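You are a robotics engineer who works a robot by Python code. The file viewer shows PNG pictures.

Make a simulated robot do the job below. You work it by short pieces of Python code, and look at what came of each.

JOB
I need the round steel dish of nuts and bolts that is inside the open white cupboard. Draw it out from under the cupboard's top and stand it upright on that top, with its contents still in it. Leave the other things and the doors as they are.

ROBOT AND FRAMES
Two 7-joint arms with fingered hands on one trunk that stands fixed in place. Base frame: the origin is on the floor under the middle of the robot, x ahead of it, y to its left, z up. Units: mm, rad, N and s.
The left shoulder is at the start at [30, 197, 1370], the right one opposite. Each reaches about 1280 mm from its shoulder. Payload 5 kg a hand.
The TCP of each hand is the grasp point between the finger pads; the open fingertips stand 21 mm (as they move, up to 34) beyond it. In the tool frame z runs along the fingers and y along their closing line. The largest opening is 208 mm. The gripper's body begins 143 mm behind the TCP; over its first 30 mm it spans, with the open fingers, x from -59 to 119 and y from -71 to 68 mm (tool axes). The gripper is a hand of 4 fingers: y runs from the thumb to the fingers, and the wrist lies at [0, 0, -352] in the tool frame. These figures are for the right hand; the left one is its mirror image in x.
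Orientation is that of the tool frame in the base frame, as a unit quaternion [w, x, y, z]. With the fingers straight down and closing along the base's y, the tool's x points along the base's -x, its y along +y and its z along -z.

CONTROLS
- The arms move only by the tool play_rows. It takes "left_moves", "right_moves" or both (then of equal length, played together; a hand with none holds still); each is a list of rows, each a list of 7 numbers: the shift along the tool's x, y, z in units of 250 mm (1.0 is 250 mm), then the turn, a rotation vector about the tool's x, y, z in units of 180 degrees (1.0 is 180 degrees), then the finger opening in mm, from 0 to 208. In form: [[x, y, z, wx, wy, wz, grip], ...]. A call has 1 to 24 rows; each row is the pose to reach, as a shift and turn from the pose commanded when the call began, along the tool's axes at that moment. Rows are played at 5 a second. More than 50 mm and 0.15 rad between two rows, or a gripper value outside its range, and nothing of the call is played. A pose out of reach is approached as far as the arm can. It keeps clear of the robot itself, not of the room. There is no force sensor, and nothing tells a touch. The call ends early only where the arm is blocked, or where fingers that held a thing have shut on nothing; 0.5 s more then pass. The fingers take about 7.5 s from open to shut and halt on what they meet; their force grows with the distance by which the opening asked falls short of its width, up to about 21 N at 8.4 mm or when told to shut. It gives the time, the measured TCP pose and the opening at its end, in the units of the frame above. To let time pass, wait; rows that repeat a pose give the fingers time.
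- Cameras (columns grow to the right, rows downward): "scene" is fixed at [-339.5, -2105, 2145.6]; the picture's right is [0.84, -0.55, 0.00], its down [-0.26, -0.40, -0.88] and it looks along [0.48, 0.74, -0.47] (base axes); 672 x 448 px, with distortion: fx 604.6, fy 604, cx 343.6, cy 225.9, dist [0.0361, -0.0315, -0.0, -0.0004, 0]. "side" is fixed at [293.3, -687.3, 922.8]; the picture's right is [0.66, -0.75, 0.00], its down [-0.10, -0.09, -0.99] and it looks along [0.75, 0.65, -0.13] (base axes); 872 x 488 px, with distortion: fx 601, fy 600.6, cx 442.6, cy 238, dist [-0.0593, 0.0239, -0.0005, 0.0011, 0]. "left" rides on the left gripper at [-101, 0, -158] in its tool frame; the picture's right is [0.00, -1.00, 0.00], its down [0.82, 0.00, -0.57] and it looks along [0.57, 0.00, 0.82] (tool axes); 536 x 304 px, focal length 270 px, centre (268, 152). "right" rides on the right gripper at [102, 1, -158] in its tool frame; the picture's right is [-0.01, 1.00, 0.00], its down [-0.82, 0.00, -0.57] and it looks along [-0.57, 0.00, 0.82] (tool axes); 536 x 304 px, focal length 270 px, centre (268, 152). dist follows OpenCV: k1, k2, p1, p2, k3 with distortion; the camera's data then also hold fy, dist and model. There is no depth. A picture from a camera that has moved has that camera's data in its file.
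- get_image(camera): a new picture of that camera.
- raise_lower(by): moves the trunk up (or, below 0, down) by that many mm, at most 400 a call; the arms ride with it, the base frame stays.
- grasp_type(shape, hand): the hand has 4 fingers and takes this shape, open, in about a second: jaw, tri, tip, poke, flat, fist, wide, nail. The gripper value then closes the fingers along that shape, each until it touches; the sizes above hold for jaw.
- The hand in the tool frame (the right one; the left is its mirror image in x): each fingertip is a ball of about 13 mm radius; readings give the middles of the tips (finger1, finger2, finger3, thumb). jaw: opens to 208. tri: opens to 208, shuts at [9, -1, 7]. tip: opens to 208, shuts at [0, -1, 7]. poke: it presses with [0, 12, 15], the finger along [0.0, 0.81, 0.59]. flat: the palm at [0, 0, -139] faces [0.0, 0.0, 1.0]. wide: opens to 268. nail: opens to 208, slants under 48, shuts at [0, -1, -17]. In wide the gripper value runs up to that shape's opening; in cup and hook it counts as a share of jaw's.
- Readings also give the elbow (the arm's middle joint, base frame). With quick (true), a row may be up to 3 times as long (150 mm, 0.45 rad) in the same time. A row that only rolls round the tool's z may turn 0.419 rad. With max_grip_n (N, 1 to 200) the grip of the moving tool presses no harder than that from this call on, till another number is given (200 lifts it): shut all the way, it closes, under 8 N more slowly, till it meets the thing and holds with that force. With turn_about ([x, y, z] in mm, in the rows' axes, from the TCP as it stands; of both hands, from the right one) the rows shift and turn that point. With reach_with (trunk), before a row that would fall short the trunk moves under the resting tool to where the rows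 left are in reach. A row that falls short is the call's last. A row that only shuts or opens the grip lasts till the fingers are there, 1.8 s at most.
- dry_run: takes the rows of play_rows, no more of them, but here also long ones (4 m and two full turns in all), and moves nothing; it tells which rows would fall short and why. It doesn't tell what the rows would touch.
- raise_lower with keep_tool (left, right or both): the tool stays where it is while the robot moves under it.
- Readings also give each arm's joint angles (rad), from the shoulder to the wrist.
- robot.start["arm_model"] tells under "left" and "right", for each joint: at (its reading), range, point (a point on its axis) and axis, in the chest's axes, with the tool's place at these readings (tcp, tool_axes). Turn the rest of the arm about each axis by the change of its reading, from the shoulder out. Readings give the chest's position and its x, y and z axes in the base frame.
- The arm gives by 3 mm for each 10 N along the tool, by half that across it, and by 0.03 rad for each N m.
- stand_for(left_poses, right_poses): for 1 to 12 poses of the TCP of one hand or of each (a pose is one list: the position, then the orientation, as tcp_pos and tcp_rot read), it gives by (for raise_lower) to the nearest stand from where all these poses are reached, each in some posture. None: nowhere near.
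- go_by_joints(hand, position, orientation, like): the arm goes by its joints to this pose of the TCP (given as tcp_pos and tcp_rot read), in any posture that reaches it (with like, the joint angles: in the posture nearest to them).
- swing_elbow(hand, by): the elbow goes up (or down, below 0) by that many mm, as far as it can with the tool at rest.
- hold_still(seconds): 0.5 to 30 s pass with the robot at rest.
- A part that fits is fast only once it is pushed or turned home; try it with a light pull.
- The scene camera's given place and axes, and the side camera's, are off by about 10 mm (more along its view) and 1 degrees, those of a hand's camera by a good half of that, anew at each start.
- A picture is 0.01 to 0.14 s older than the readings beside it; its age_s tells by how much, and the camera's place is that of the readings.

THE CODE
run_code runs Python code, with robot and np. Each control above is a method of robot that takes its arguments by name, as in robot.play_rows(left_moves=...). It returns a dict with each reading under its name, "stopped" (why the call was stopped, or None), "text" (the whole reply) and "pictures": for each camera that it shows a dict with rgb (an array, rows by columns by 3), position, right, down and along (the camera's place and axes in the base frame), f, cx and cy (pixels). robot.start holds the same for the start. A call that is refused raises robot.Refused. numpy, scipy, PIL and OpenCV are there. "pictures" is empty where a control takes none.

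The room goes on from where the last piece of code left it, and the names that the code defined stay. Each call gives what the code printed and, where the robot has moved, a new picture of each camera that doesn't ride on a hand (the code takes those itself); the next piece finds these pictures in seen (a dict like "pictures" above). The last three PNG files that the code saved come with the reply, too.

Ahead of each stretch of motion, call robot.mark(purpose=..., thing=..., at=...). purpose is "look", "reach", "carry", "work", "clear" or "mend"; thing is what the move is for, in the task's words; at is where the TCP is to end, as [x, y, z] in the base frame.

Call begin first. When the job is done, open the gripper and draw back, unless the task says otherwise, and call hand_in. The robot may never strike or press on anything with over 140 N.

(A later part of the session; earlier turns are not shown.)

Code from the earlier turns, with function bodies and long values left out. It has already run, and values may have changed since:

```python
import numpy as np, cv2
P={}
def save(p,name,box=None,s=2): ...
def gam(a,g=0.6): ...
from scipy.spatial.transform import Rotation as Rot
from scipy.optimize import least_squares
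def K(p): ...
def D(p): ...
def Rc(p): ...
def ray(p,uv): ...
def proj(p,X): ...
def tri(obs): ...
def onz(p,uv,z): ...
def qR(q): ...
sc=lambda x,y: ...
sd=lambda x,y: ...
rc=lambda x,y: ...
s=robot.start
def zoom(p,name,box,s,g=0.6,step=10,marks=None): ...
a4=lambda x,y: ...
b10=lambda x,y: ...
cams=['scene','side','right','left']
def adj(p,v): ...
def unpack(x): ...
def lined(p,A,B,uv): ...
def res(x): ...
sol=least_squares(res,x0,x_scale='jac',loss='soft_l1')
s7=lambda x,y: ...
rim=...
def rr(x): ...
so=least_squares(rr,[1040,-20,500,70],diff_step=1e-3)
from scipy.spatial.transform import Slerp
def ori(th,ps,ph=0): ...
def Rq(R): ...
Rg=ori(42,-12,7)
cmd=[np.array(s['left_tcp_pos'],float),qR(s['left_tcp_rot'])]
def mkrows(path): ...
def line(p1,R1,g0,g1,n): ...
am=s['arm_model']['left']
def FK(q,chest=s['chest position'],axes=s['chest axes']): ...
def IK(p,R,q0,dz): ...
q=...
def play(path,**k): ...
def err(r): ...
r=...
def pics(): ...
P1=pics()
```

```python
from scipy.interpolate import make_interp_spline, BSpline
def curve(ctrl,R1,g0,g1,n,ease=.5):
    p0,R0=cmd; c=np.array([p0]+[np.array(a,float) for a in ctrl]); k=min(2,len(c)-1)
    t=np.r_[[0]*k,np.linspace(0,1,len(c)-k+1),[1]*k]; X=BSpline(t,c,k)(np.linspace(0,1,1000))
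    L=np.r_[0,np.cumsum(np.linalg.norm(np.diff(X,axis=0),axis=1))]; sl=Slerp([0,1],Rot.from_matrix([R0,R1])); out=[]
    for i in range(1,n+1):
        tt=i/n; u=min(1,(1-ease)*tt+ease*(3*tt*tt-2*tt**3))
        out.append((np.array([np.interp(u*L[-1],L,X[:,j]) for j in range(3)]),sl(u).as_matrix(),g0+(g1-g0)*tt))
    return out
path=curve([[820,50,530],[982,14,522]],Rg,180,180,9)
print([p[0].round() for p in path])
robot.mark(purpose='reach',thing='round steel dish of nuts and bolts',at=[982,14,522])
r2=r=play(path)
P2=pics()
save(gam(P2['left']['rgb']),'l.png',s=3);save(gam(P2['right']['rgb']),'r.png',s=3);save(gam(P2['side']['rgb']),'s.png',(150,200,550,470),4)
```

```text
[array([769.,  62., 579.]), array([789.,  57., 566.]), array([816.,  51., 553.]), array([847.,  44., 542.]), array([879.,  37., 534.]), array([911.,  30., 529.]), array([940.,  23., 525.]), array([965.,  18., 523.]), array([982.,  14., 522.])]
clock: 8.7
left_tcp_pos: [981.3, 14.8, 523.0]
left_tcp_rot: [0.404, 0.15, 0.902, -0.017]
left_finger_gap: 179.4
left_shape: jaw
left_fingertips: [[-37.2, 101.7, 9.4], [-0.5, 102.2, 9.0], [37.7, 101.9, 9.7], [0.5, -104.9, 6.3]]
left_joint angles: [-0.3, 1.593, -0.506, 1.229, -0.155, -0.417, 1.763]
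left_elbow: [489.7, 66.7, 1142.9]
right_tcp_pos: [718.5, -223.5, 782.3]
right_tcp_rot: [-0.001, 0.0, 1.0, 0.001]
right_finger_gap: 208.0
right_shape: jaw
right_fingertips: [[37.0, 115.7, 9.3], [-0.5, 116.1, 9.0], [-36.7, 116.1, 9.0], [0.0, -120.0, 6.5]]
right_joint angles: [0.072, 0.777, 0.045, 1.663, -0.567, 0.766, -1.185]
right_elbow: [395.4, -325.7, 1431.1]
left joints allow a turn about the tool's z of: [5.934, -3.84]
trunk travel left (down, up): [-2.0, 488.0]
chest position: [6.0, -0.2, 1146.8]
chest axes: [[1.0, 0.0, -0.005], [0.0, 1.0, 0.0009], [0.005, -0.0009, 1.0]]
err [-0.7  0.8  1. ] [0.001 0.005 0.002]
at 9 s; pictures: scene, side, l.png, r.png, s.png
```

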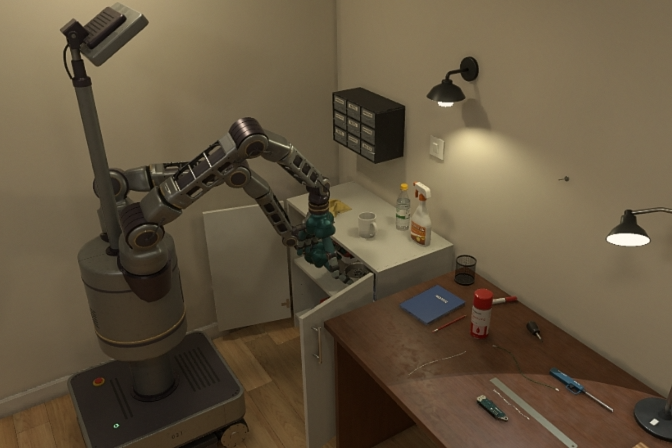

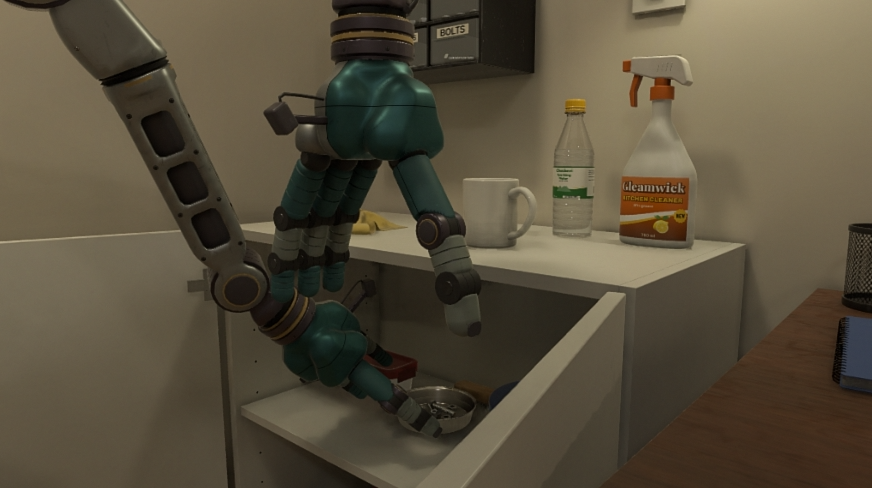

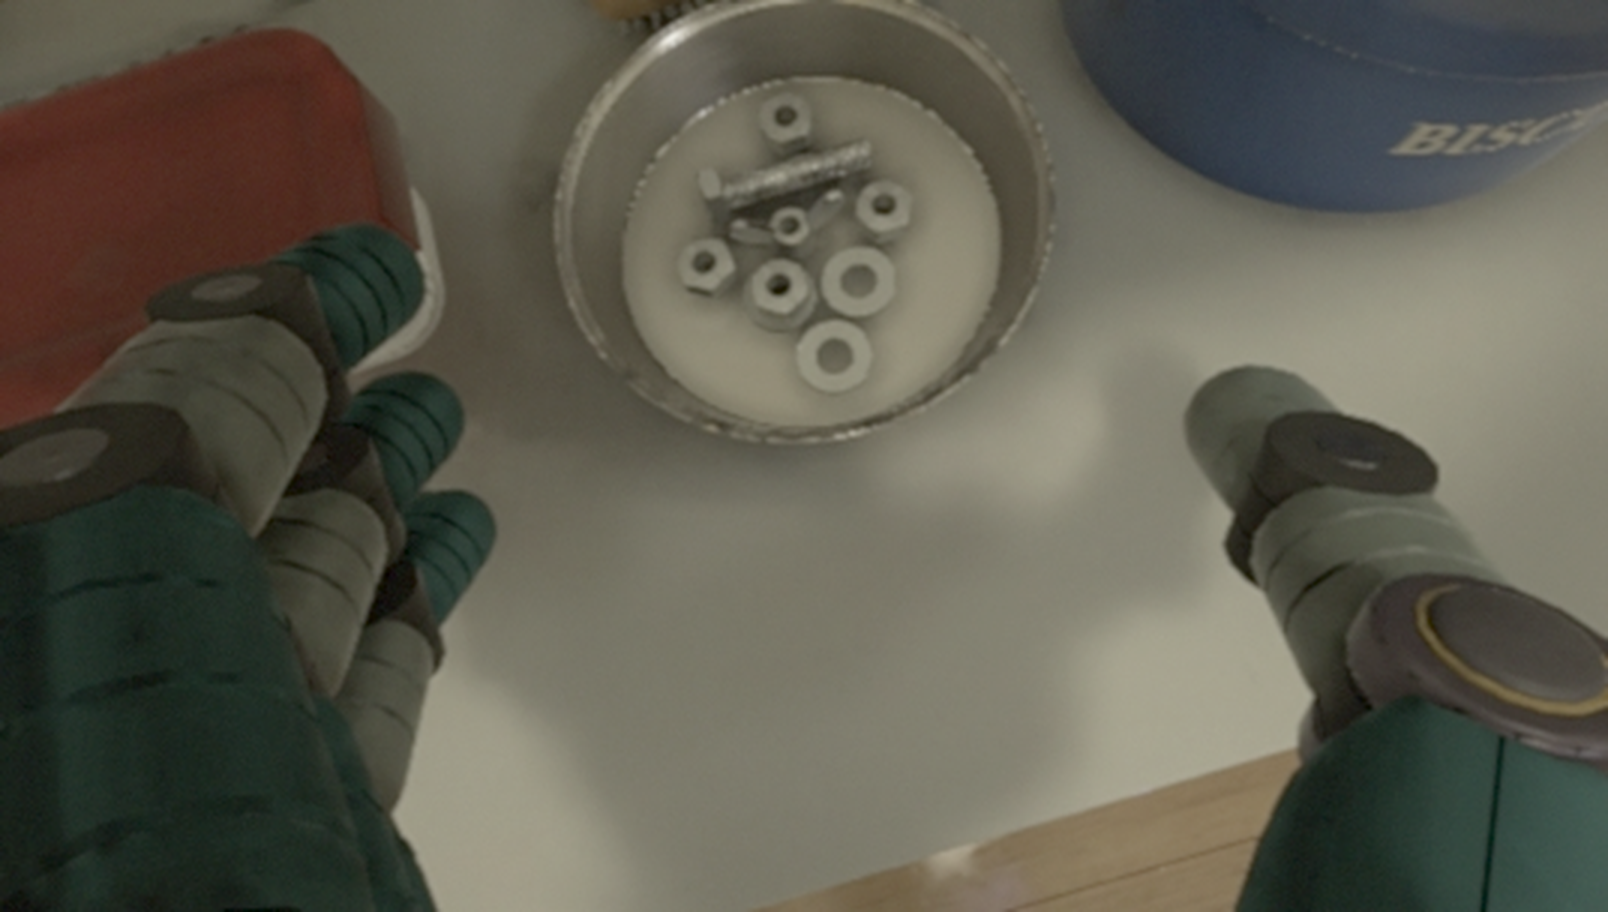

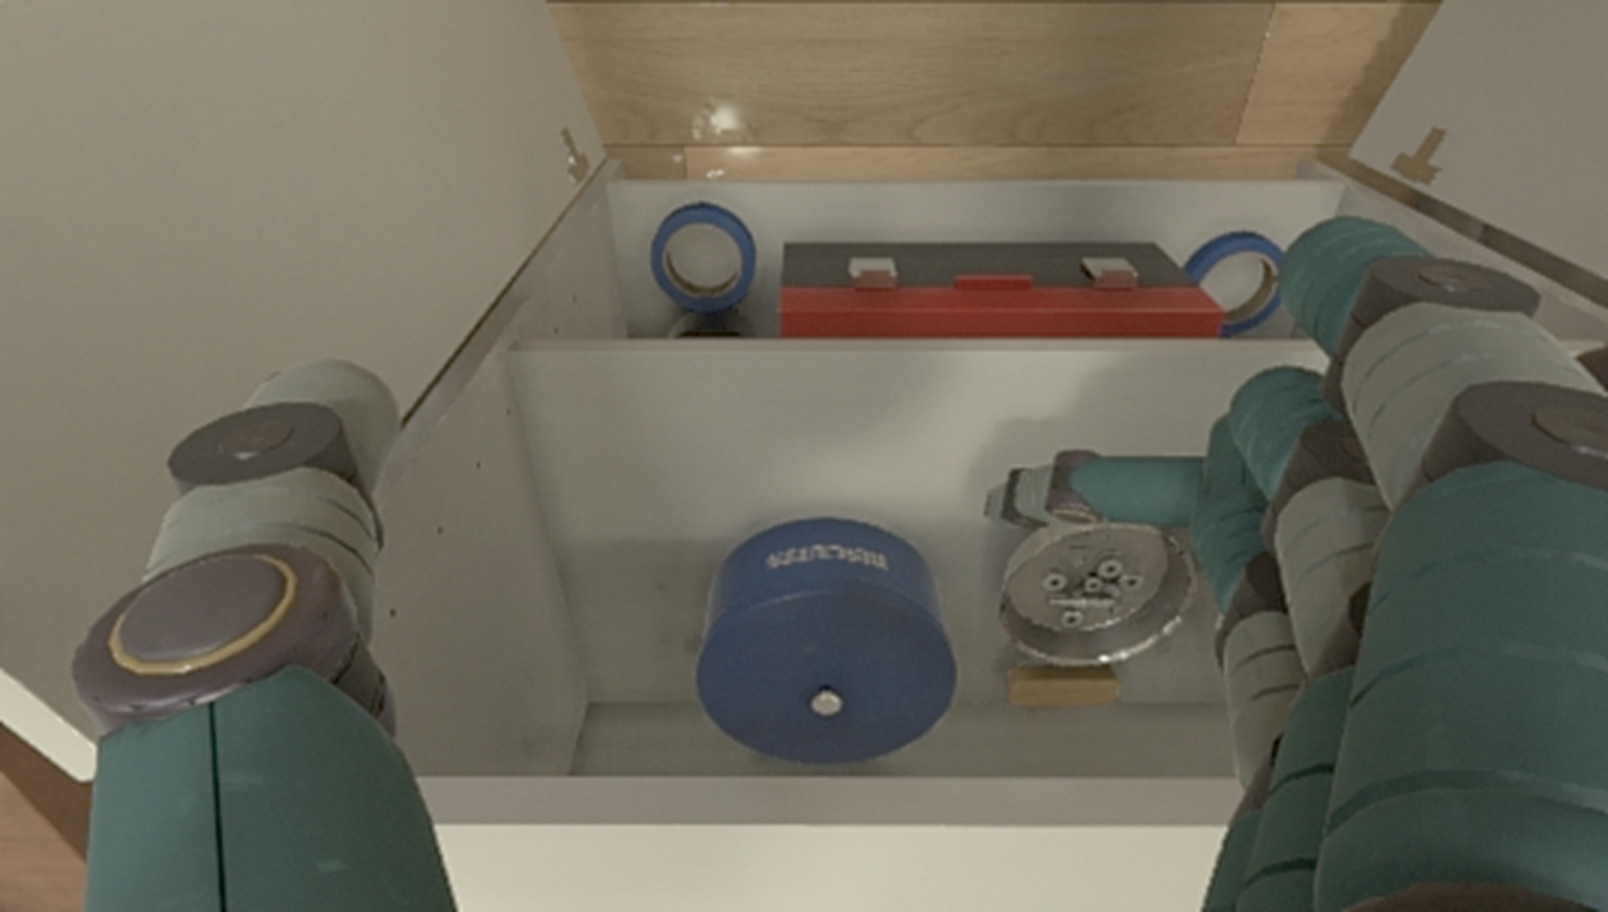

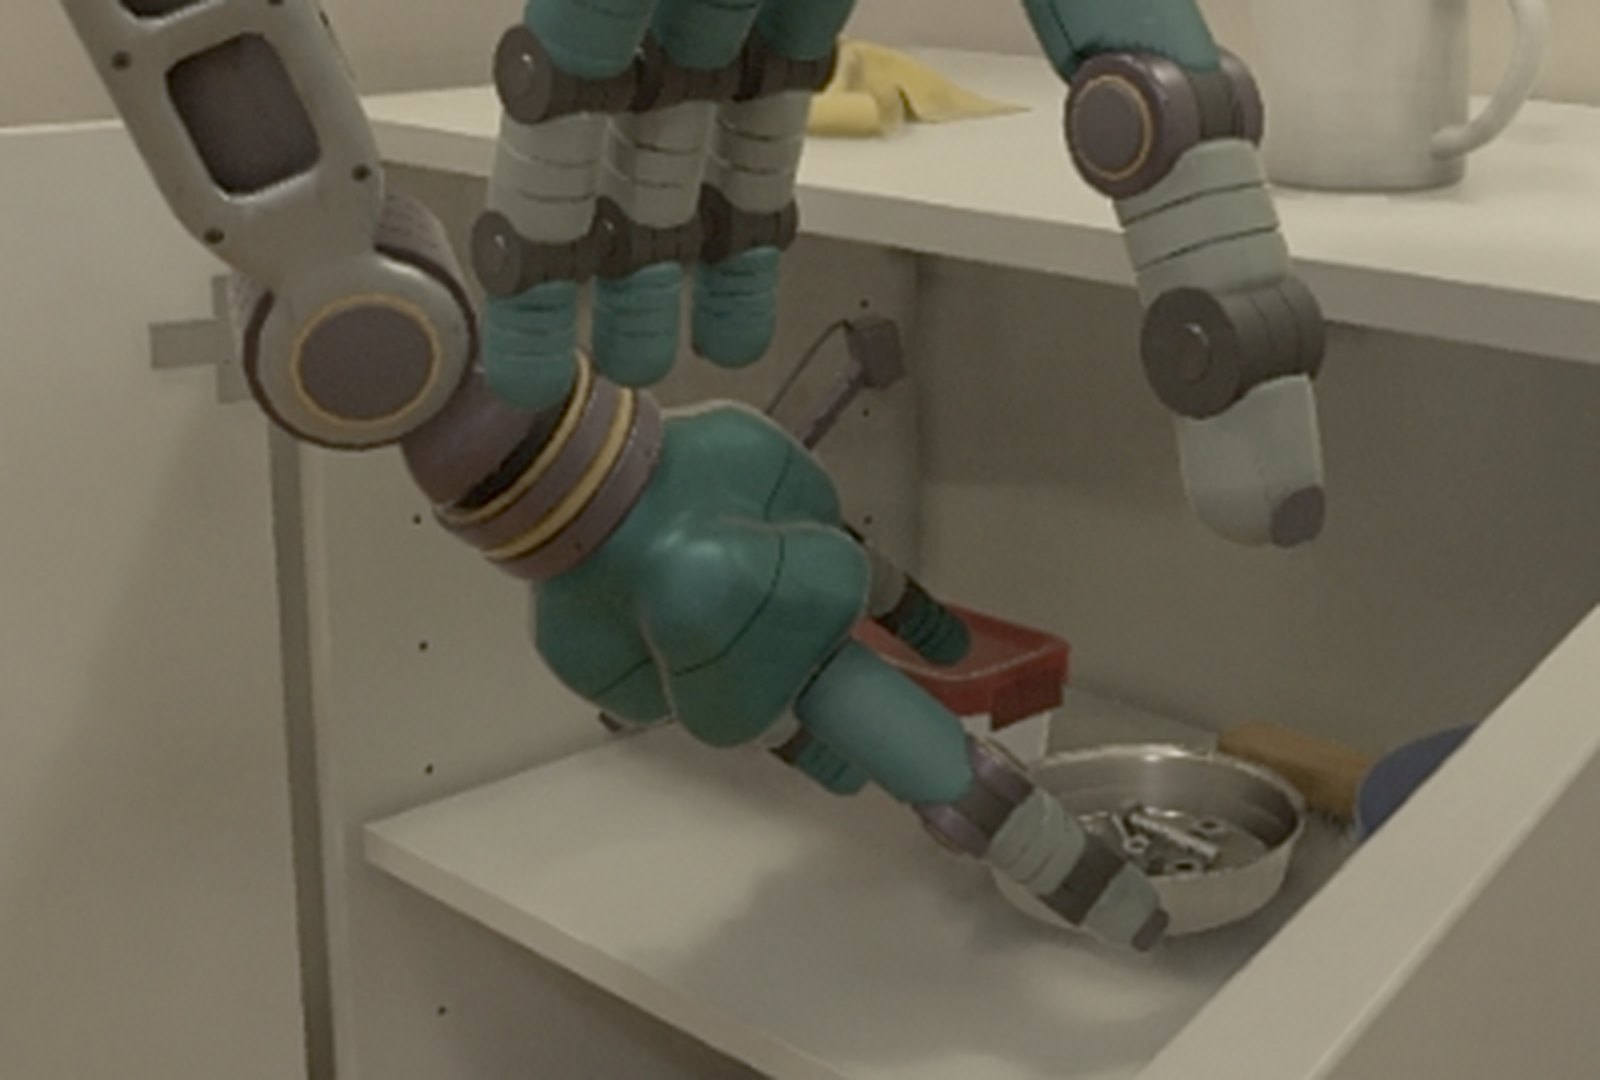

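```python
t3=lambda x,y:(x/3,y/3); s4=lambda x,y:(150+x/4,200+y/4)
def tips(r,h='left'): return np.array(r[h+'_fingertips'])@qR(r[h+'_tcp_rot']).T+r[h+'_tcp_pos']
n0=len(sol.x)
PP=[P,P1,P2]
known2=[((2,'side'),tips(r2,'right')[0],s4(528,364),1),((2,'side'),tips(r2,'right')[1],s4(636,346),1),((2,'side'),tips(r2,'right')[2],s4(734,328),1),((2,'side'),tips(r2,'right')[3],s4(1250,485),2.5),
((2,'side'),tips(r2)[0],s4(945,638),1),((2,'side'),tips(r2)[2],s4(842,768),1),((2,'side'),tips(r2)[3],s4(1129,914),1.5),
((2,'left'),tips(r2)[0],t3(362,287),3),((2,'left'),tips(r2)[1],t3(410,425),3),((2,'left'),tips(r2)[2],t3(450,535),3),((2,'left'),tips(r2)[3],t3(1253,432),4)]
free2={'nutA':{(2,'left'):t3(785,116),(1,'right'):t3(1070,618),(0,'side'):s7(925,535)},
'nutB':{(2,'left'):t3(884,204),(1,'right'):t3(1053,581),(0,'side'):s7(883,607)},
'nutC':{(2,'left'):t3(706,263),(1,'right'):t3(1130,580),(0,'side'):s7(706,541)},
'nutD':{(2,'left'):t3(779,285),(1,'right'):t3(1108,567),(0,'side'):s7(720,573)},
'wing':{(2,'left'):t3(789,226),(1,'right'):t3(1092,584),(0,'side'):s7(798,568)},
'tbR':{(1,'left'):t3(1150,294),(1,'right'):t3(784,242),(0,'right'):rc(764,206)},
'tbL':{(1,'left'):t3(718,430),(1,'right'):t3(1153,242),(0,'right'):rc(1274,206)},
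'botR':{(1,'left'):t3(1384,293),(1,'right'):t3(608,182),(0,'right'):rc(521,122)},
'botL':{(1,'left'):t3(534,558),(2,'right'):t3(1345,185),(0,'right'):rc(1531,123)}}
rim2={(0,c):l for c,l in rim.items()}
rim2[(2,'left')]=[t3(*a) for a in [(554,225),(570,150),(612,75),(670,25),(900,0),(980,45),(1035,120),(1056,205),(1040,285),(985,365),(900,424),(800,444),(700,430),(620,378),(570,305)]]
rim2[(1,'right')]=[t3(*a) for a in [(1000,600),(1020,552),(1070,526),(1120,523),(1170,541),(1193,580),(1175,625),(1130,657),(1075,666),(1025,648)]]
def circd(p,c,rad,uv):
    X=onz(p,uv,c[2]);v=X-c;v/=np.linalg.norm(v)
    t=np.arctan2(v[1],v[0]);u=proj(p,[c+rad*np.array([np.cos(a),np.sin(a),0]) for a in (t,t+.01)])
    e=u[1]-u[0];e/=np.linalg.norm(e);w=np.array(uv)-u[0];return e[0]*w[1]-e[1]*w[0]
def allC(x): return {(j,c):adj(Q[c],x[6*i:6*i+6]) for j,Q in enumerate(PP) for i,c in enumerate(cams)}
def res2(x):
    r=list(res(x[:n0]));CC=allC(x)
    xf,xb,yl,yr,zt,xs,zs,yaw,th=x[24:33]
    Rz=Rot.from_rotvec([0,0,yaw]).as_matrix(); W=lambda *a: Rz@(np.array(a)-[900,0,0])+[900,0,0]
    for c,X,uv,sg in known2: r+=list((proj(CC[c],X)[0]-uv)/sg)
    for c,xx,zz,uv in [((1,'right'),xs,zs,t3(520,350)),((1,'right'),xs,zs,t3(1300,350)),((1,'right'),xf,zt,t3(800,820)),((1,'right'),xf,zt-th,t3(800,772)),
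                       ((2,'left'),xs,zs,t3(750,911)),((2,'left'),xs,zs,t3(1295,748)),((1,'left'),xs,zs,t3(460,383)),((1,'left'),xs,zs,t3(1600,21))]:
        r.append(lined(CC[c],W(xx,yr,zz),W(xx,yl,zz),uv)/.8)
    d=x[n0:n0+4]
    for c,l in rim2.items(): r+=[circd(CC[c],d[:3],d[3],uv)/1. for uv in l]
    for X,(k,o) in zip(x[n0+4:].reshape(-1,3),free2.items()):
        for c,uv in o.items(): r+=list((proj(CC[c],X)[0]-uv)/.9)
    return np.array(r)
CC=allC(sol.x)
x0=np.r_[sol.x,so.x,np.concatenate([tri([(CC[c],uv) for c,uv in o.items()])[0] for o in free2.values()])]
sol2=least_squares(res2,x0,x_scale='jac',loss='soft_l1');x=sol2.x;CC=allC(x)
print(x[:24].reshape(4,6),x[24:33],x[n0:n0+4],dict(zip(free2,x[n0+4:].reshape(-1,3).round(1))),sep='\n');print(res2(x).round(1))
sg=np.sqrt(np.diag(np.linalg.inv(sol2.jac.T@sol2.jac)));print(sg[24:33],sg[n0:n0+4])
zs=x[30];dish=x[n0:n0+4]
def fitc(X):
    X=np.array(X);return least_squares(lambda c:np.linalg.norm(X[:,:2]-c[:2],axis=1)-c[2],[*X.mean(0)[:2]+[20,-20],70]).x
for z in [zs-4,zs+2,zs+8]: print('inner floor',z,fitc([onz(CC[2,'left'],t3(*a),z) for a in [(623,250),(650,165),(720,100),(810,76),(900,95),(970,160),(1001,245),(980,330),(660,360)]]))
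print('tin base',fitc([onz(CC[2,'left'],t3(*a),zs) for a in [(1085,125),(1150,200-55),(1250,195),(1350,212),(1450,203)][2:]]+[onz(CC[1,'right'],t3(*a),zs) for a in [(825,516),(760,532),(720,570),(890,532),(928,570)]]))
for z in [530,545,560]: print('tin top',z,fitc([onz(CC[1,'right'],t3(*a),z) for a in [(697,675),(740,612),(825,588),(915,615),(955,675),(915,737),(825,761),(740,738)]]))
print('box base',[onz(CC[2,'left'],t3(*a),zs).round() for a in [(415,188),(444,290),(425,340),(365,368)]])
print('box latch',tri([(CC[2,'left'],t3(418,245)),(CC[0,'side'],s7(548,370))]))
for z in [510,520,530]: print('lid',z,[onz(CC[2,'left'],t3(*a),z).round() for a in [(300,30),(352,78),(385,215)]],[onz(CC[0,'side'],s7(*a),z).round() for a in [(680,220),(490,295)]])
```

```text
[[  2.124   4.254 -20.099   0.012   0.02    0.   ]
 [  1.015  -4.252   0.909   0.001  -0.002   0.001]
 [ -3.409   0.094  -9.152  -0.004   0.      0.002]
 [ -5.919  -4.359  -4.145   0.005   0.002  -0.007]]
[ 859.034 1260.977  347.746 -451.154  799.077  868.758  446.383   -0.002   18.177]
[1063.695    0.09   488.765   75.578]
{'nutA': array([1106.5,   -6.1,  468.6]), 'nutB': array([1064.3,  -27.4,  468.8]), 'nutC': array([1063.5,   33.6,  469.3]), 'nutD': array([1047.2,   13.1,  471.5]), 'wing': array([1067.1,    4.1,  469.2]), 'tbR': array([ 919.5, -249.3,   89.2]), 'tbL': array([916.8, 148.6, 100.3]), 'botR': array([ 857.1, -433.6,   86.9]), 'botL': array([858.7, 333.4,  96.4])}
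[ 0.3  0.5 -1.4  0.8  1.3  0.   0.1 -0.5  0.1  0.1 -0.2  0.1 -0.7  0.  -1.1 -0.5  0.   0.2 -1.2 -0.9 -0.5  0.6  0.2 -0.8 -0.   0.1  0.5  0.2  0.
 -0.1 -0.3 -0.4  0.7 -0.4  1.  -0.4 -0.  -0.2  0.2  0.2 -0.3  0.   0.1 -0.   0.   0.  -0.5 -0.4  0.3  0.2  0.1  0.1 -0.3  0.3 -0.1 -0.4 -0.7 -1.6
  0.  -0.9  0.4 -0.9  0.8 -1.2 -0.1 -0.3  0.1  0.  -0.4  0.6  0.2 -0.5 -0.1  0.2  1.  -0.1 -0.5 -0.   0.7  0.   0.4  0.3 -0.4 -0.   0.7  0.   0.6
 -0.4 -0.2 -1.4 -0.7 -0.3  0.2  0.6  0.3 -0.2 -1.4 -0.6  0.1 -1.1  0.2  0.1  1.   0.6  0.3  0.1 -0.2  0.6  0.  -0.   0.1  0.1 -0.  -0.   0.   0.
 -0.1 -0.   0.   0.  -0.1  0.2 -0.2  0.1 -0.2  0.3  0.3  0.5 -0.1 -0.1 -0.1 -0.1  0.  -0.1  0.5  1.2 -0.1  0.3 -0.6  0.2 -0.1 -0.2 -0.4 -0.6  0.2
 -0.6 -1.8 -2.2  0.1 -0.8 -0.3 -0.4 -0.1  0.3 -0.  -0.3 -0.6 -0.5 -0.6 -0.   0.2  0.  -0.6 -0.5 -0.5  0.1  0.3  0.5  0.  -0.7  0.1  0.3  0.1 -0.1
 -0.4 -0.6 -0.7 -0.4 -0.4 -0.1  0.1 -0.   0.8  0.  -1.2 -1.6  0.1  0.1 -0.4  0.6  0.9 -0.3 -0.3 -0.7  0.4  0.4 -0.1  0.4 -0.2  0.5 -0.2 -0.1 -0.8
  2.2  1.8  0.5 -0.5 -0.3  0.3  0.9  0.4 -1.4 -0.1  0.3 -0.3  0.5  0.2 -0.2 -0.1  0.2 -0.3  0.5  0.1 -0.  -0.1  0.3 -0.5  0.7 -0.   0.   0.   0.2
  0.   0.6  0.2  0.1 -0.1  0.2 -0.4  0.4  0.  -0.  -0.   0.1 -0.1  0.7  0.1 -0.6 -0.1  0.1 -0.2  0.8  0.1 -0.8  0.   0.5 -0.3  1.4  0.2 -0.4  0.1
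 -0.4 -0.1 -0.2  0.4 -0.2]
[1.342 3.559 2.975 1.322 0.901 1.219 1.567 0.003 0.772] [1.264 0.974 1.471 0.516]
inner floor 442.38297882207183 [1073.249   -1.481   68.134]
inner floor 448.38297882207183 [1070.161   -1.086   66.604]
inner floor 454.38297882207183 [1067.072   -0.691   65.073]
tin base [1108.282 -211.05    94.188]
tin top 530 [1111.955 -210.421   99.228]
tin top 545 [1094.047 -210.979   95.674]
tin top 560 [1076.138 -211.536   92.12 ]
box base [array([1142.,  133.,  446.]), array([1098.,  130.,  446.]), array([1081.,  140.,  446.]), array([1078.,  164.,  446.])]
box latch (array([1089.5,  117.5,  487.6]), [0.7, 0.7])
lid 510 [array([1158.,  129.,  510.]), array([1135.,  116.,  510.]), array([1087.,  115.,  510.])] [array([1158.,  132.,  510.]), array([1077.,  129.,  510.])]
lid 520 [array([1147.,  124.,  520.]), array([1125.,  111.,  520.]), array([1079.,  110.,  520.])] [array([1137.,  112.,  520.]), array([1059.,  109.,  520.])]
lid 530 [array([1136.,  118.,  530.]), array([1115.,  106.,  530.]), array([1072.,  105.,  530.])] [array([1117.,   93.,  530.]), array([1040.,   90.,  530.])]
at 9 s; pictures: none, as the robot has not moved
```

```python
def ddish(X,c):
    rr_=np.linalg.norm(X[:,:2]-c[:2],axis=1);z=X[:,2]-c[2]
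    d1=np.hypot(rr_-74,z+1)-1.6
    a=np.array([64.5,-29]);b=np.array([73,-1]);Q=np.c_[rr_,z];t=np.clip((Q-a)@(b-a)/((b-a)@(b-a)),0,1)
    return np.minimum(d1,np.linalg.norm(Q-a-t[:,None]*(b-a),axis=1))
def gaps(p,R,op,c=dish,show=False):
    out=[]
    for tip,rad,sl in [([-37.2,op/2+12.4,9.4],12.5,0),([-.5,op/2+12.4,9],12.5,0),([37.7,op/2+12.4,9.7],12.5,0),([0,-op/2-15,6],15,.06)]:
        S=np.linspace(0,40,41)[:,None];X=(np.array(tip)+S*[0,sl,-1])@R.T+p;d=ddish(X,c)-rad;out.append(d.min())
        if show: print(X[0].round(1),'s',d.argmin(),'ang',np.degrees(np.arctan2(*(X[d.argmin()]-c[:3])[1::-1])).round(),d.min().round(1))
    return np.array(out)
Rg2=ori(43,-10,7)
f=lambda v:np.r_[gaps(v[:3],Rg2,v[3])[1:],(Rg2@[37.7,v[3]/2+12.4,9.7]+v[:3])[2]-460.5]
v=least_squares(f,[1070,0,484,148]).x;print(v);gaps(v[:3],Rg2,v[3],show=True);gaps(v[:3],Rg2,168,show=True)
path=curve([[1035,3,500],v[:3]],Rg2,180,168,7)
for p,R,o in path: print(p.round(),gaps(p,R,o).round(1),(R@[0,o/2+12.4,9]+p).round())
print(robot.dry_run(left_moves=mkrows(path))['text'])
```

```text
[1083.713   -7.251  486.812  147.303]
[1136.4   65.6  515.1] s 0 ang 42.0 22.1
[1112.4   74.4  488.7] s 6 ang 59.0 0.0
[1088.2   83.3  460.5] s 36 ang 91.0 0.0
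[1065.5  -93.4  474.8] s 22 ang -99.0 0.0
[1139.    75.6  516. ] s 0 ang 45.0 29.0
[1115.    84.3  489.6] s 8 ang 62.0 9.7
[1090.9   93.3  461.4] s 33 ang 88.0 9.7
[1062.9 -103.4  473.9] s 24 ang -100.0 10.1
[992.  12. 518.] [51.2 37.6 43.4 43. ] [1027.  108.  521.]
[1006.    9.  512.] [44.2 28.5 34.2 32.9] [1041.  104.  515.]
[1023.    5.  506.] [37.2 19.4 25.5 23.1] [1057.  100.  509.]
[1041.    2.  500.] [31.5 12.4 19.7 16.2] [1074.   95.  502.]
[1059.   -2.  494.] [28.3  8.8 15.5 12.9] [1091.   91.  497.]
[1073.   -5.  490.] [27.9  8.9 12.1 11. ] [1105.   87.  492.]
[1084.   -7.  487.] [29.   9.7  9.7 10.1] [1115.   84.  489.]
every row is in reach
left fingertips at the last pose, as now bent (base frame): [[1140.0, 81.0, 517.0], [1117.0, 90.0, 490.0], [1093.0, 99.0, 463.0], [1062.0, -109.0, 474.0]]
at 9 s; pictures: scene, side
```

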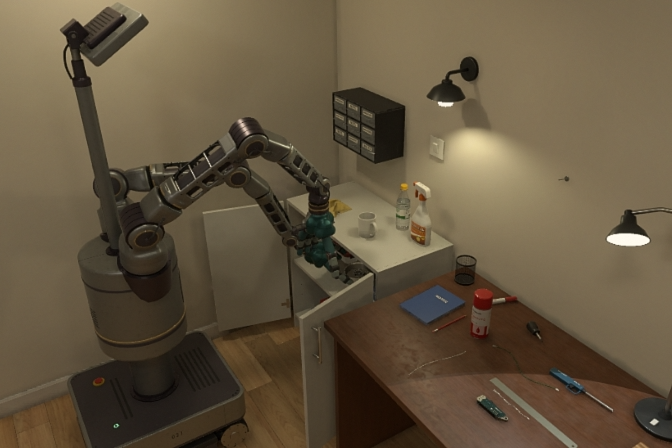

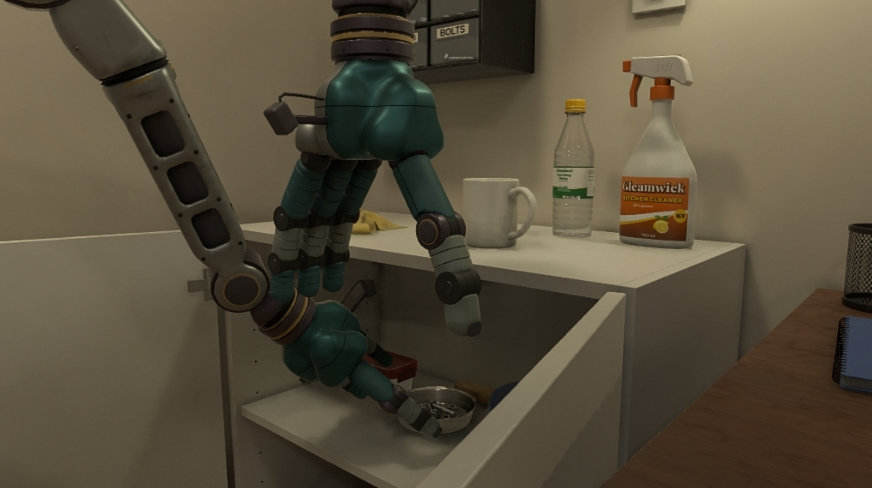

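```python
Rg2=ori(41,-10,7); G=np.array([1080,-6.5,486.5])
gaps(G,Rg2,168,show=True)
path=curve([[1035,3,500],G],Rg2,178,168,7)
robot.mark(purpose='reach',thing='round steel dish of nuts and bolts',at=list(G))
r3=r=play(path)
P3=pics();print(tips(r3))
save(gam(P3['left']['rgb']),'l.png',s=3);save(gam(P3['right']['rgb']),'r.png',(250,110,470,290),6);save(gam(P3['side']['rgb']),'s.png',(150,200,550,470),4)
```

```text
[1134.3   76.5  517.1] s 0 ang 47.0 27.8
[1111.2   85.1  489.8] s 7 ang 64.0 8.7
[1088.    93.9  460.8] s 34 ang 91.0 10.6
[1059.6 -102.7  473.5] s 24 ang -102.0 10.0
clock: 10.7
left_tcp_pos: [1082.8, -4.4, 487.0]
left_tcp_rot: [0.413, 0.134, 0.901, -0.008]
left_finger_gap: 166.4
left_shape: jaw
left_fingertips: [[-36.5, 91.3, 10.1], [-0.5, 92.7, 10.1], [38.1, 93.7, 8.9], [0.4, -87.3, 8.2]]
left_joint angles: [-0.141, 1.868, -0.49, 0.543, -0.169, -0.061, 1.773]
left_elbow: [472.8, 94.4, 1000.3]
right_tcp_pos: [718.3, -223.4, 782.3]
right_tcp_rot: [-0.001, 0.0, 1.0, 0.001]
right_finger_gap: 208.0
right_shape: jaw
right_fingertips: [[37.0, 115.7, 9.3], [-0.5, 116.1, 9.0], [-36.7, 116.1, 9.0], [0.0, -120.0, 6.5]]
right_joint angles: [0.073, 0.782, 0.044, 1.663, -0.567, 0.763, -1.183]
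right_elbow: [397.0, -327.8, 1432.9]
left joints allow a turn about the tool's z of: [6.283, -3.84]
trunk travel left (down, up): [-2.0, 488.0]
chest position: [5.5, -1.6, 1149.4]
chest axes: [[1.0, 0.0002, -0.0049], [-0.0002, 1.0, 0.001], [0.0049, -0.001, 1.0]]
err [2.8 2.1 0.5] [0.005 0.003 0.004]
[[1135.676   73.779  516.363]
 [1113.591   83.58   489.639]
 [1088.898   93.756  461.727]
 [1066.985  -89.486  472.898]]
at 11 s; pictures: scene, side, l.png, r.png, s.png
```

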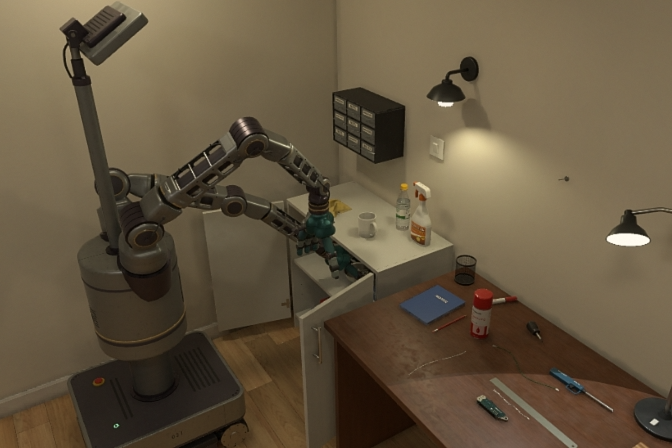

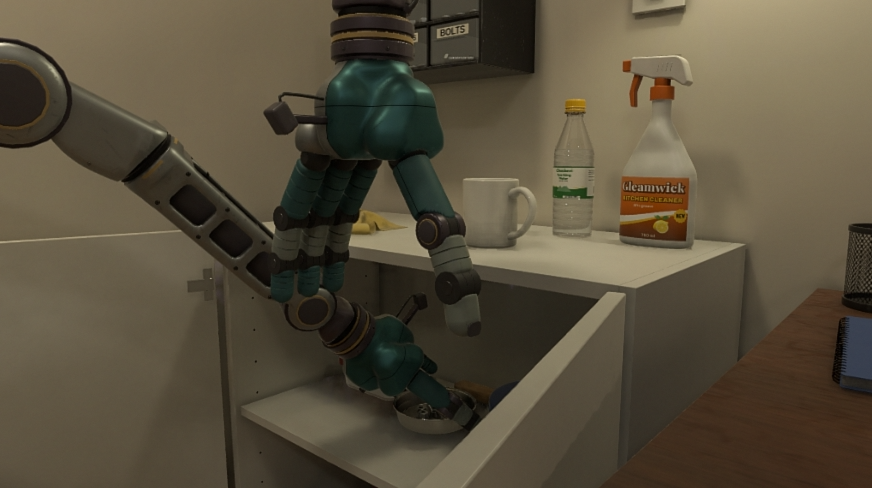

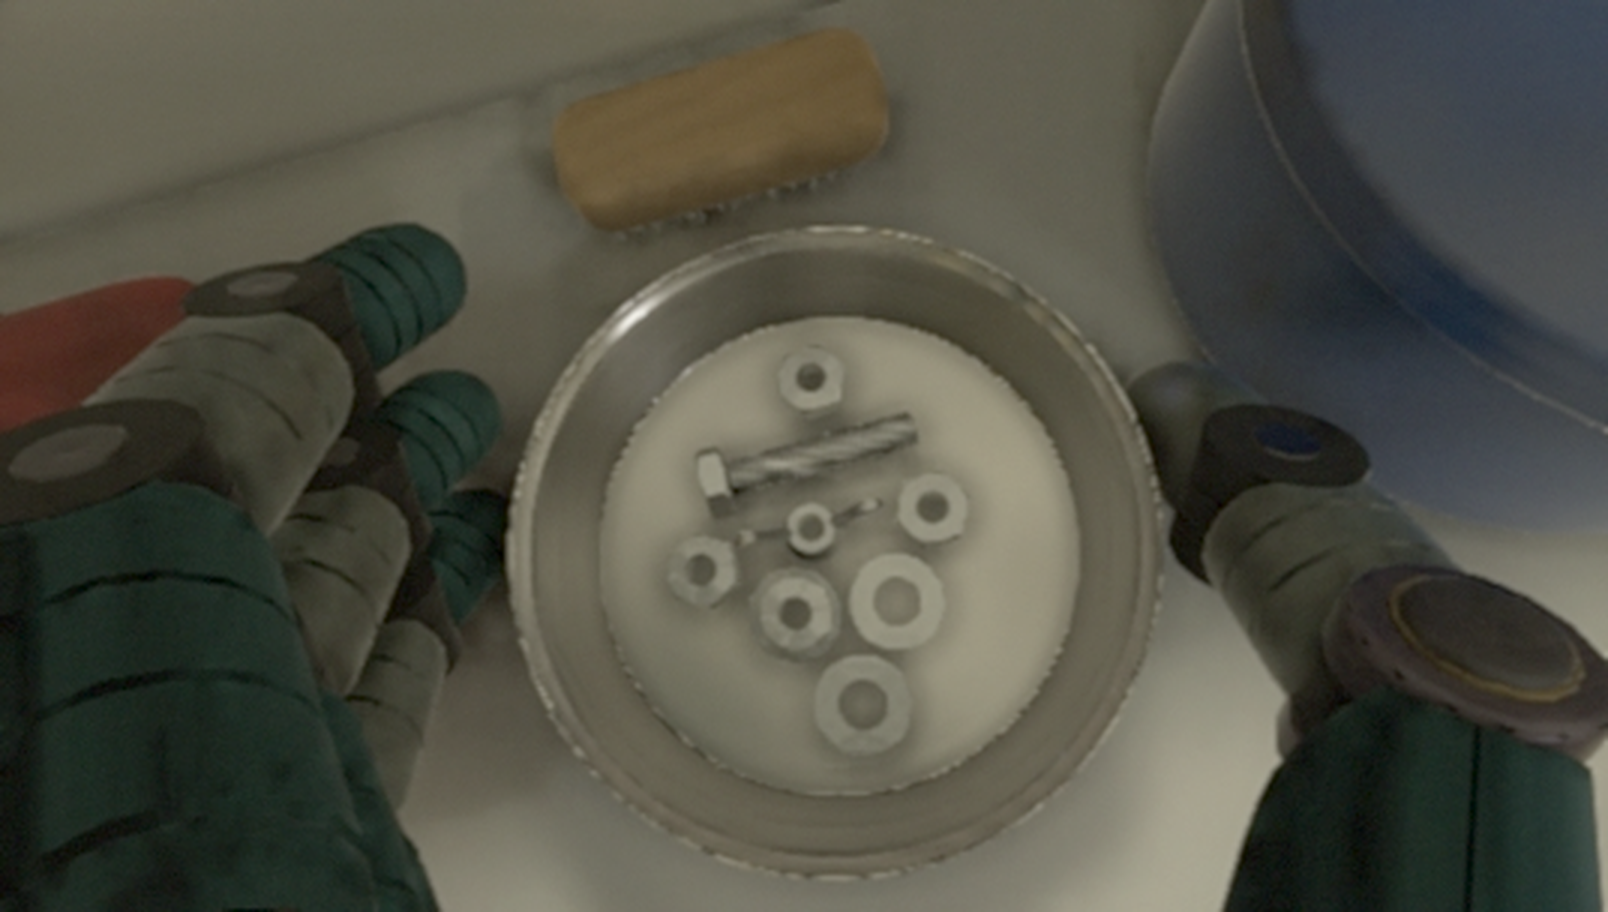

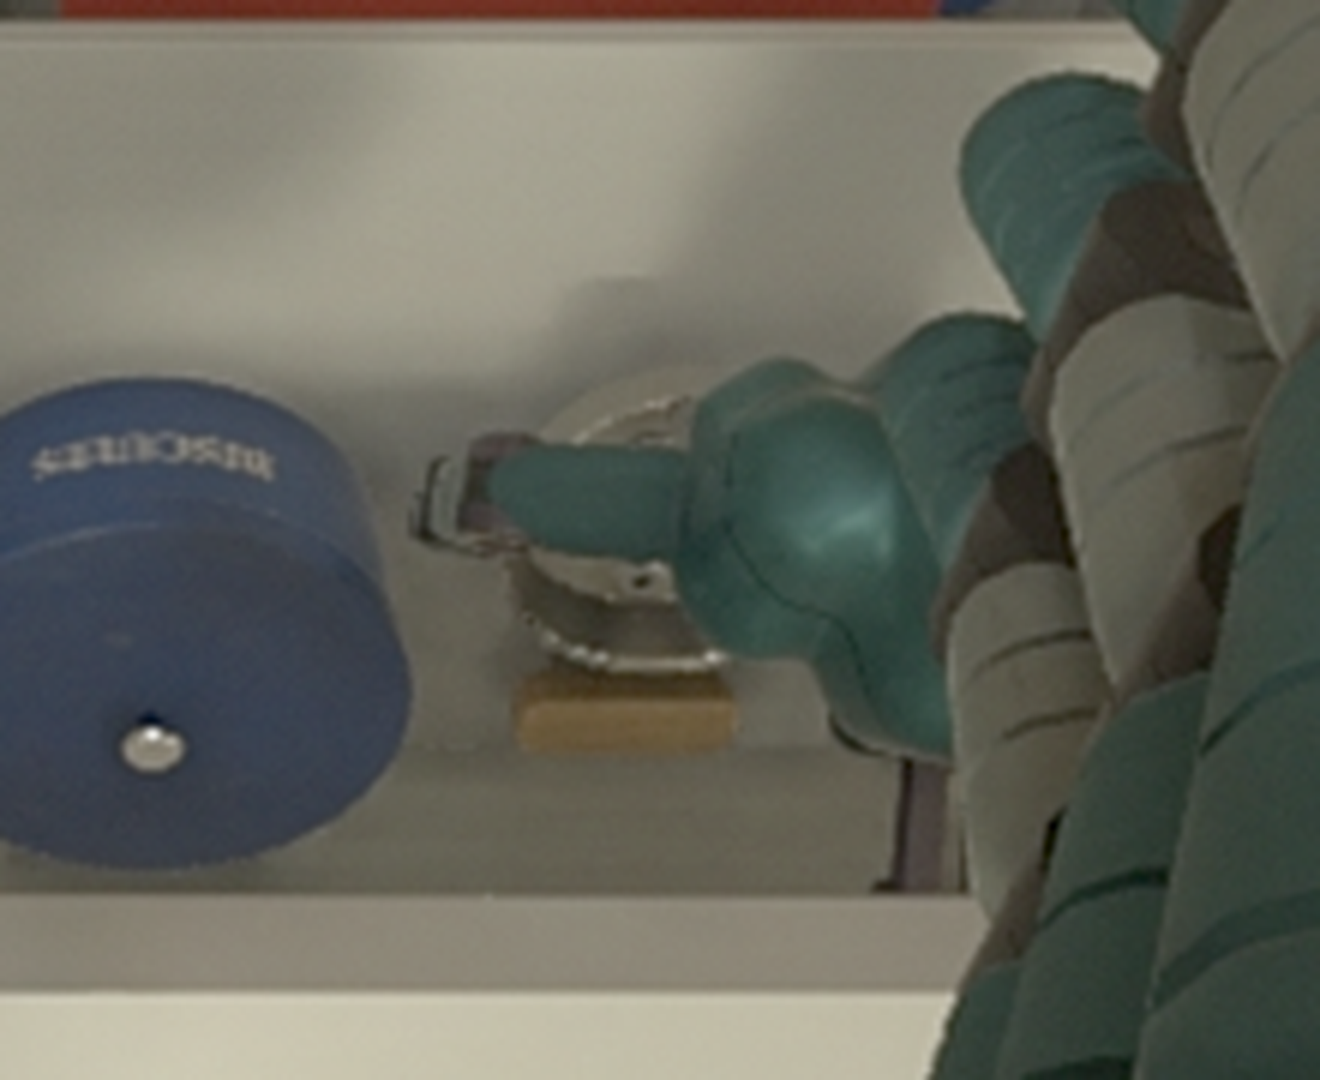

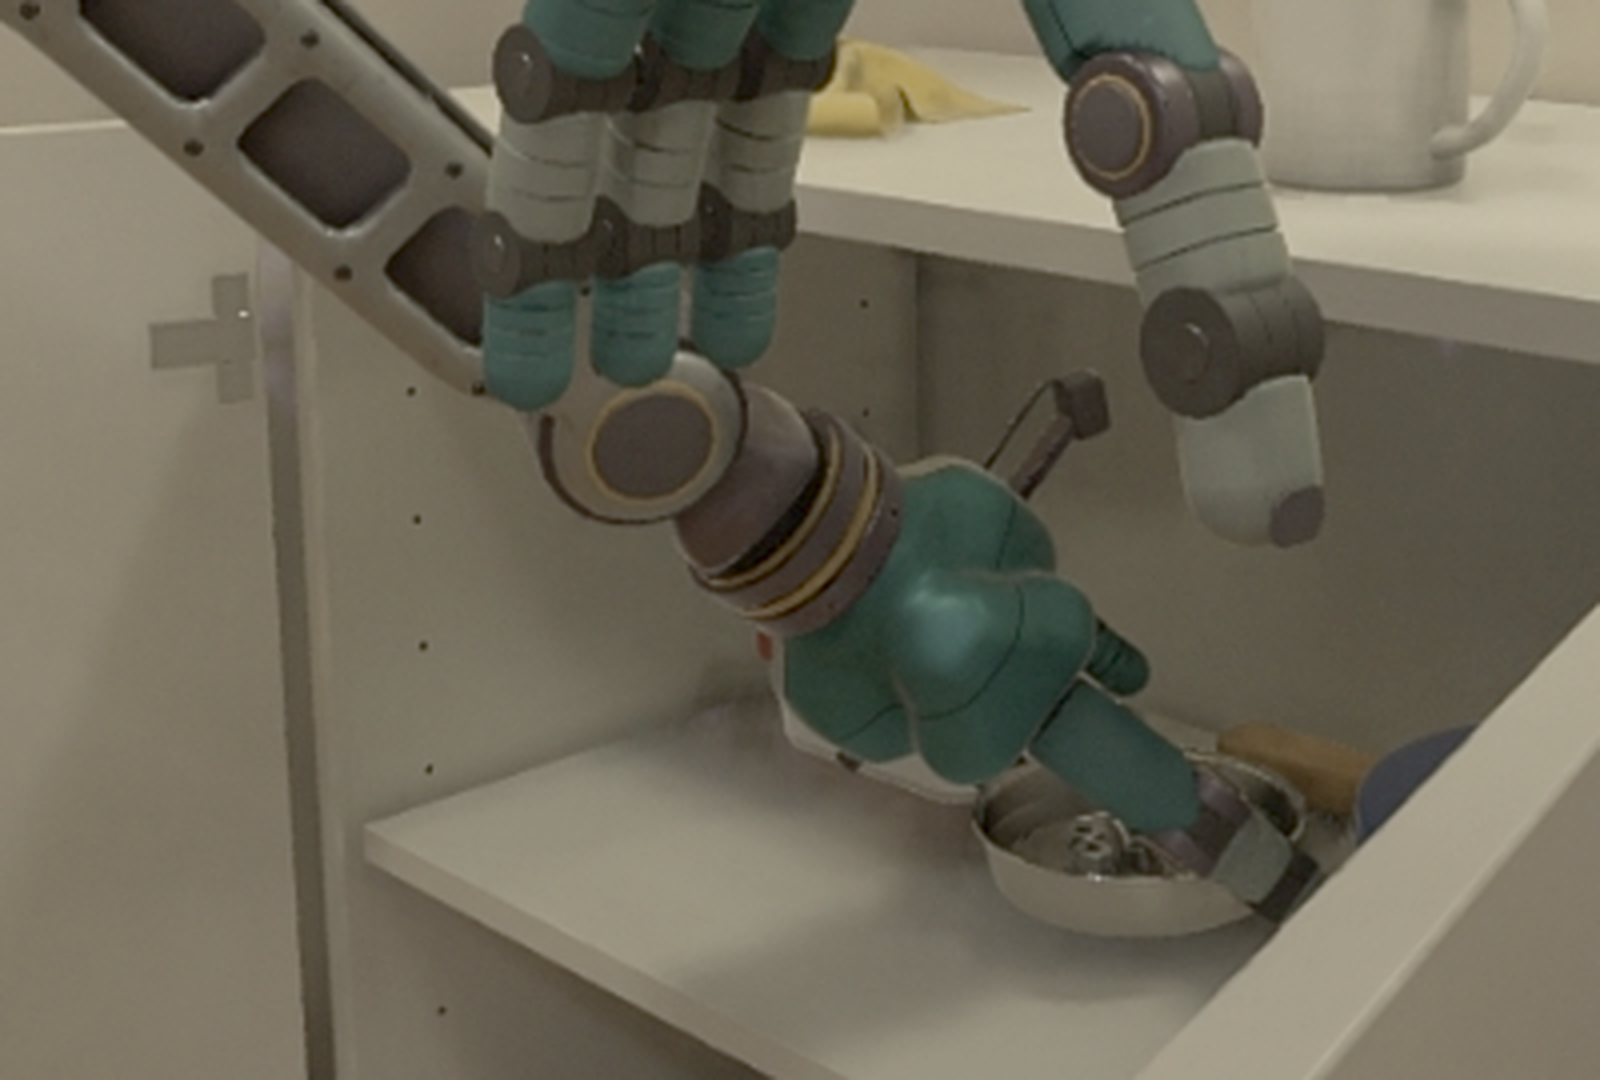

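```python
def AC(Q): return {c:adj(Q[c],x[6*i:6*i+6]) for i,c in enumerate(cams) if c in Q}
C3=AC(P3)
rim3=[t3(*a) for a in [(506,540),(540,405),(620,305),(720,247),(830,225),(940,243),(1050,305),(1130,400),(1165,545),(1135,685),(1050,805),(940,866),(840,881),(720,860),(610,790),(535,675)]]
so3=least_squares(lambda d:[circd(C3['left'],d,75.6,uv) for uv in rim3],dish[:3]);print(so3.x,so3.fun.round(1))
so4=least_squares(lambda d:[circd(C3['left'],d[:3],d[3],uv) for uv in rim3]+[circd(CC[2,'left'],d[:3],d[3],uv) for uv in rim2[2,'left']],dish);print(so4.x)
for k,a in [('nutA',(811,376)),('nutB',(932,507)),('nutC',(701,571)),('nutD',(795,613))]: print(k,tri([(C3['left'],t3(*a)),(CC[2,'left'],free2[k][2,'left'])]))
print('washer',tri([(C3['left'],t3(862,704)),(CC[2,'left'],t3(834,356))]),tri([(C3['left'],t3(897,601)),(CC[2,'left'],t3(858,282))]))
print(proj(C3['left'],tips(r3))*3,(proj(C3['side'],tips(r3))-[150,200])*4)
```

```text
[1063.574    0.959  489.697] [ 0.6  1.1  0.6 -0.  -0.  -0.6 -0.7  0.5 -0.1 -0.6  0.9  0.7 -0.1 -0.2 -0.6 -1.4]
[1063.462    0.676  489.568   75.542]
nutA (array([1105.4,   -5.7,  470.8]), [0.4, 0.4])
nutB (array([1062.9,  -26.3,  472.1]), [0.6, 0.6])
nutC (array([1062.6,   34. ,  472. ]), [0.8, 0.8])
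nutD (array([1046.3,   13.5,  474.2]), [0.5, 0.5])
washer (array([1021.3,    3.7,  465.8]), [0.5, 0.5]) (array([1043.2,  -11.4,  464.7]), [0.4, 0.4])
[[ 418.525  282.727]
 [ 453.026  418.523]
 [ 483.351  539.142]
 [1176.511  422.706]] [[1123.355  671.302]
 [1078.35   730.629]
 [1028.651  794.156]
 [1298.456  896.118]]
at 11 s; pictures: none, as the robot has not moved
```

```python
robot.mark(purpose='reach',thing='round steel dish of nuts and bolts',at=list(G))
r4=r=play([(G,Rg2,126)])
P4=pics();print(tips(r4))
save(gam(P4['left']['rgb']),'l.png',s=3);save(gam(P4['side']['rgb']),'s.png',(320,300,540,460),6)
```

```text
clock: 12.6
left_tcp_pos: [1084.0, -2.1, 488.9]
left_tcp_rot: [0.415, 0.14, 0.899, 0.0]
left_finger_gap: 124.6
left_shape: jaw
left_fingertips: [[-36.2, 66.1, 9.0], [0.2, 80.9, 8.3], [36.4, 76.3, 8.5], [0.4, -78.9, 5.7]]
left_joint angles: [-0.15, 1.876, -0.527, 0.538, -0.152, -0.058, 1.782]
left_elbow: [470.2, 93.8, 997.3]
right_tcp_pos: [718.4, -223.6, 782.2]
right_tcp_rot: [-0.001, 0.0, 1.0, 0.001]
right_finger_gap: 208.0
right_shape: jaw
right_fingertips: [[37.0, 115.7, 9.3], [-0.5, 116.1, 9.0], [-36.7, 116.1, 9.0], [0.0, -120.0, 6.5]]
right_joint angles: [0.073, 0.782, 0.044, 1.663, -0.567, 0.763, -1.183]
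right_elbow: [394.0, -328.3, 1432.1]
left joints allow a turn about the tool's z of: [6.283, -3.84]
trunk travel left (down, up): [-2.0, 488.0]
chest position: [5.5, -1.5, 1149.3]
chest axes: [[1.0, 0.0001, -0.0048], [-0.0001, 1.0, 0.0009], [0.0048, -0.0009, 1.0]]
err [4.  4.4 2.4] [ 0.024 -0.005 -0.001]
[[1129.666   51.251  517.691]
 [1110.433   74.715  492.71 ]
 [1087.113   79.384  465.034]
 [1068.146  -78.469  475.697]]
at 13 s; pictures: scene, side, l.png, s.png
```

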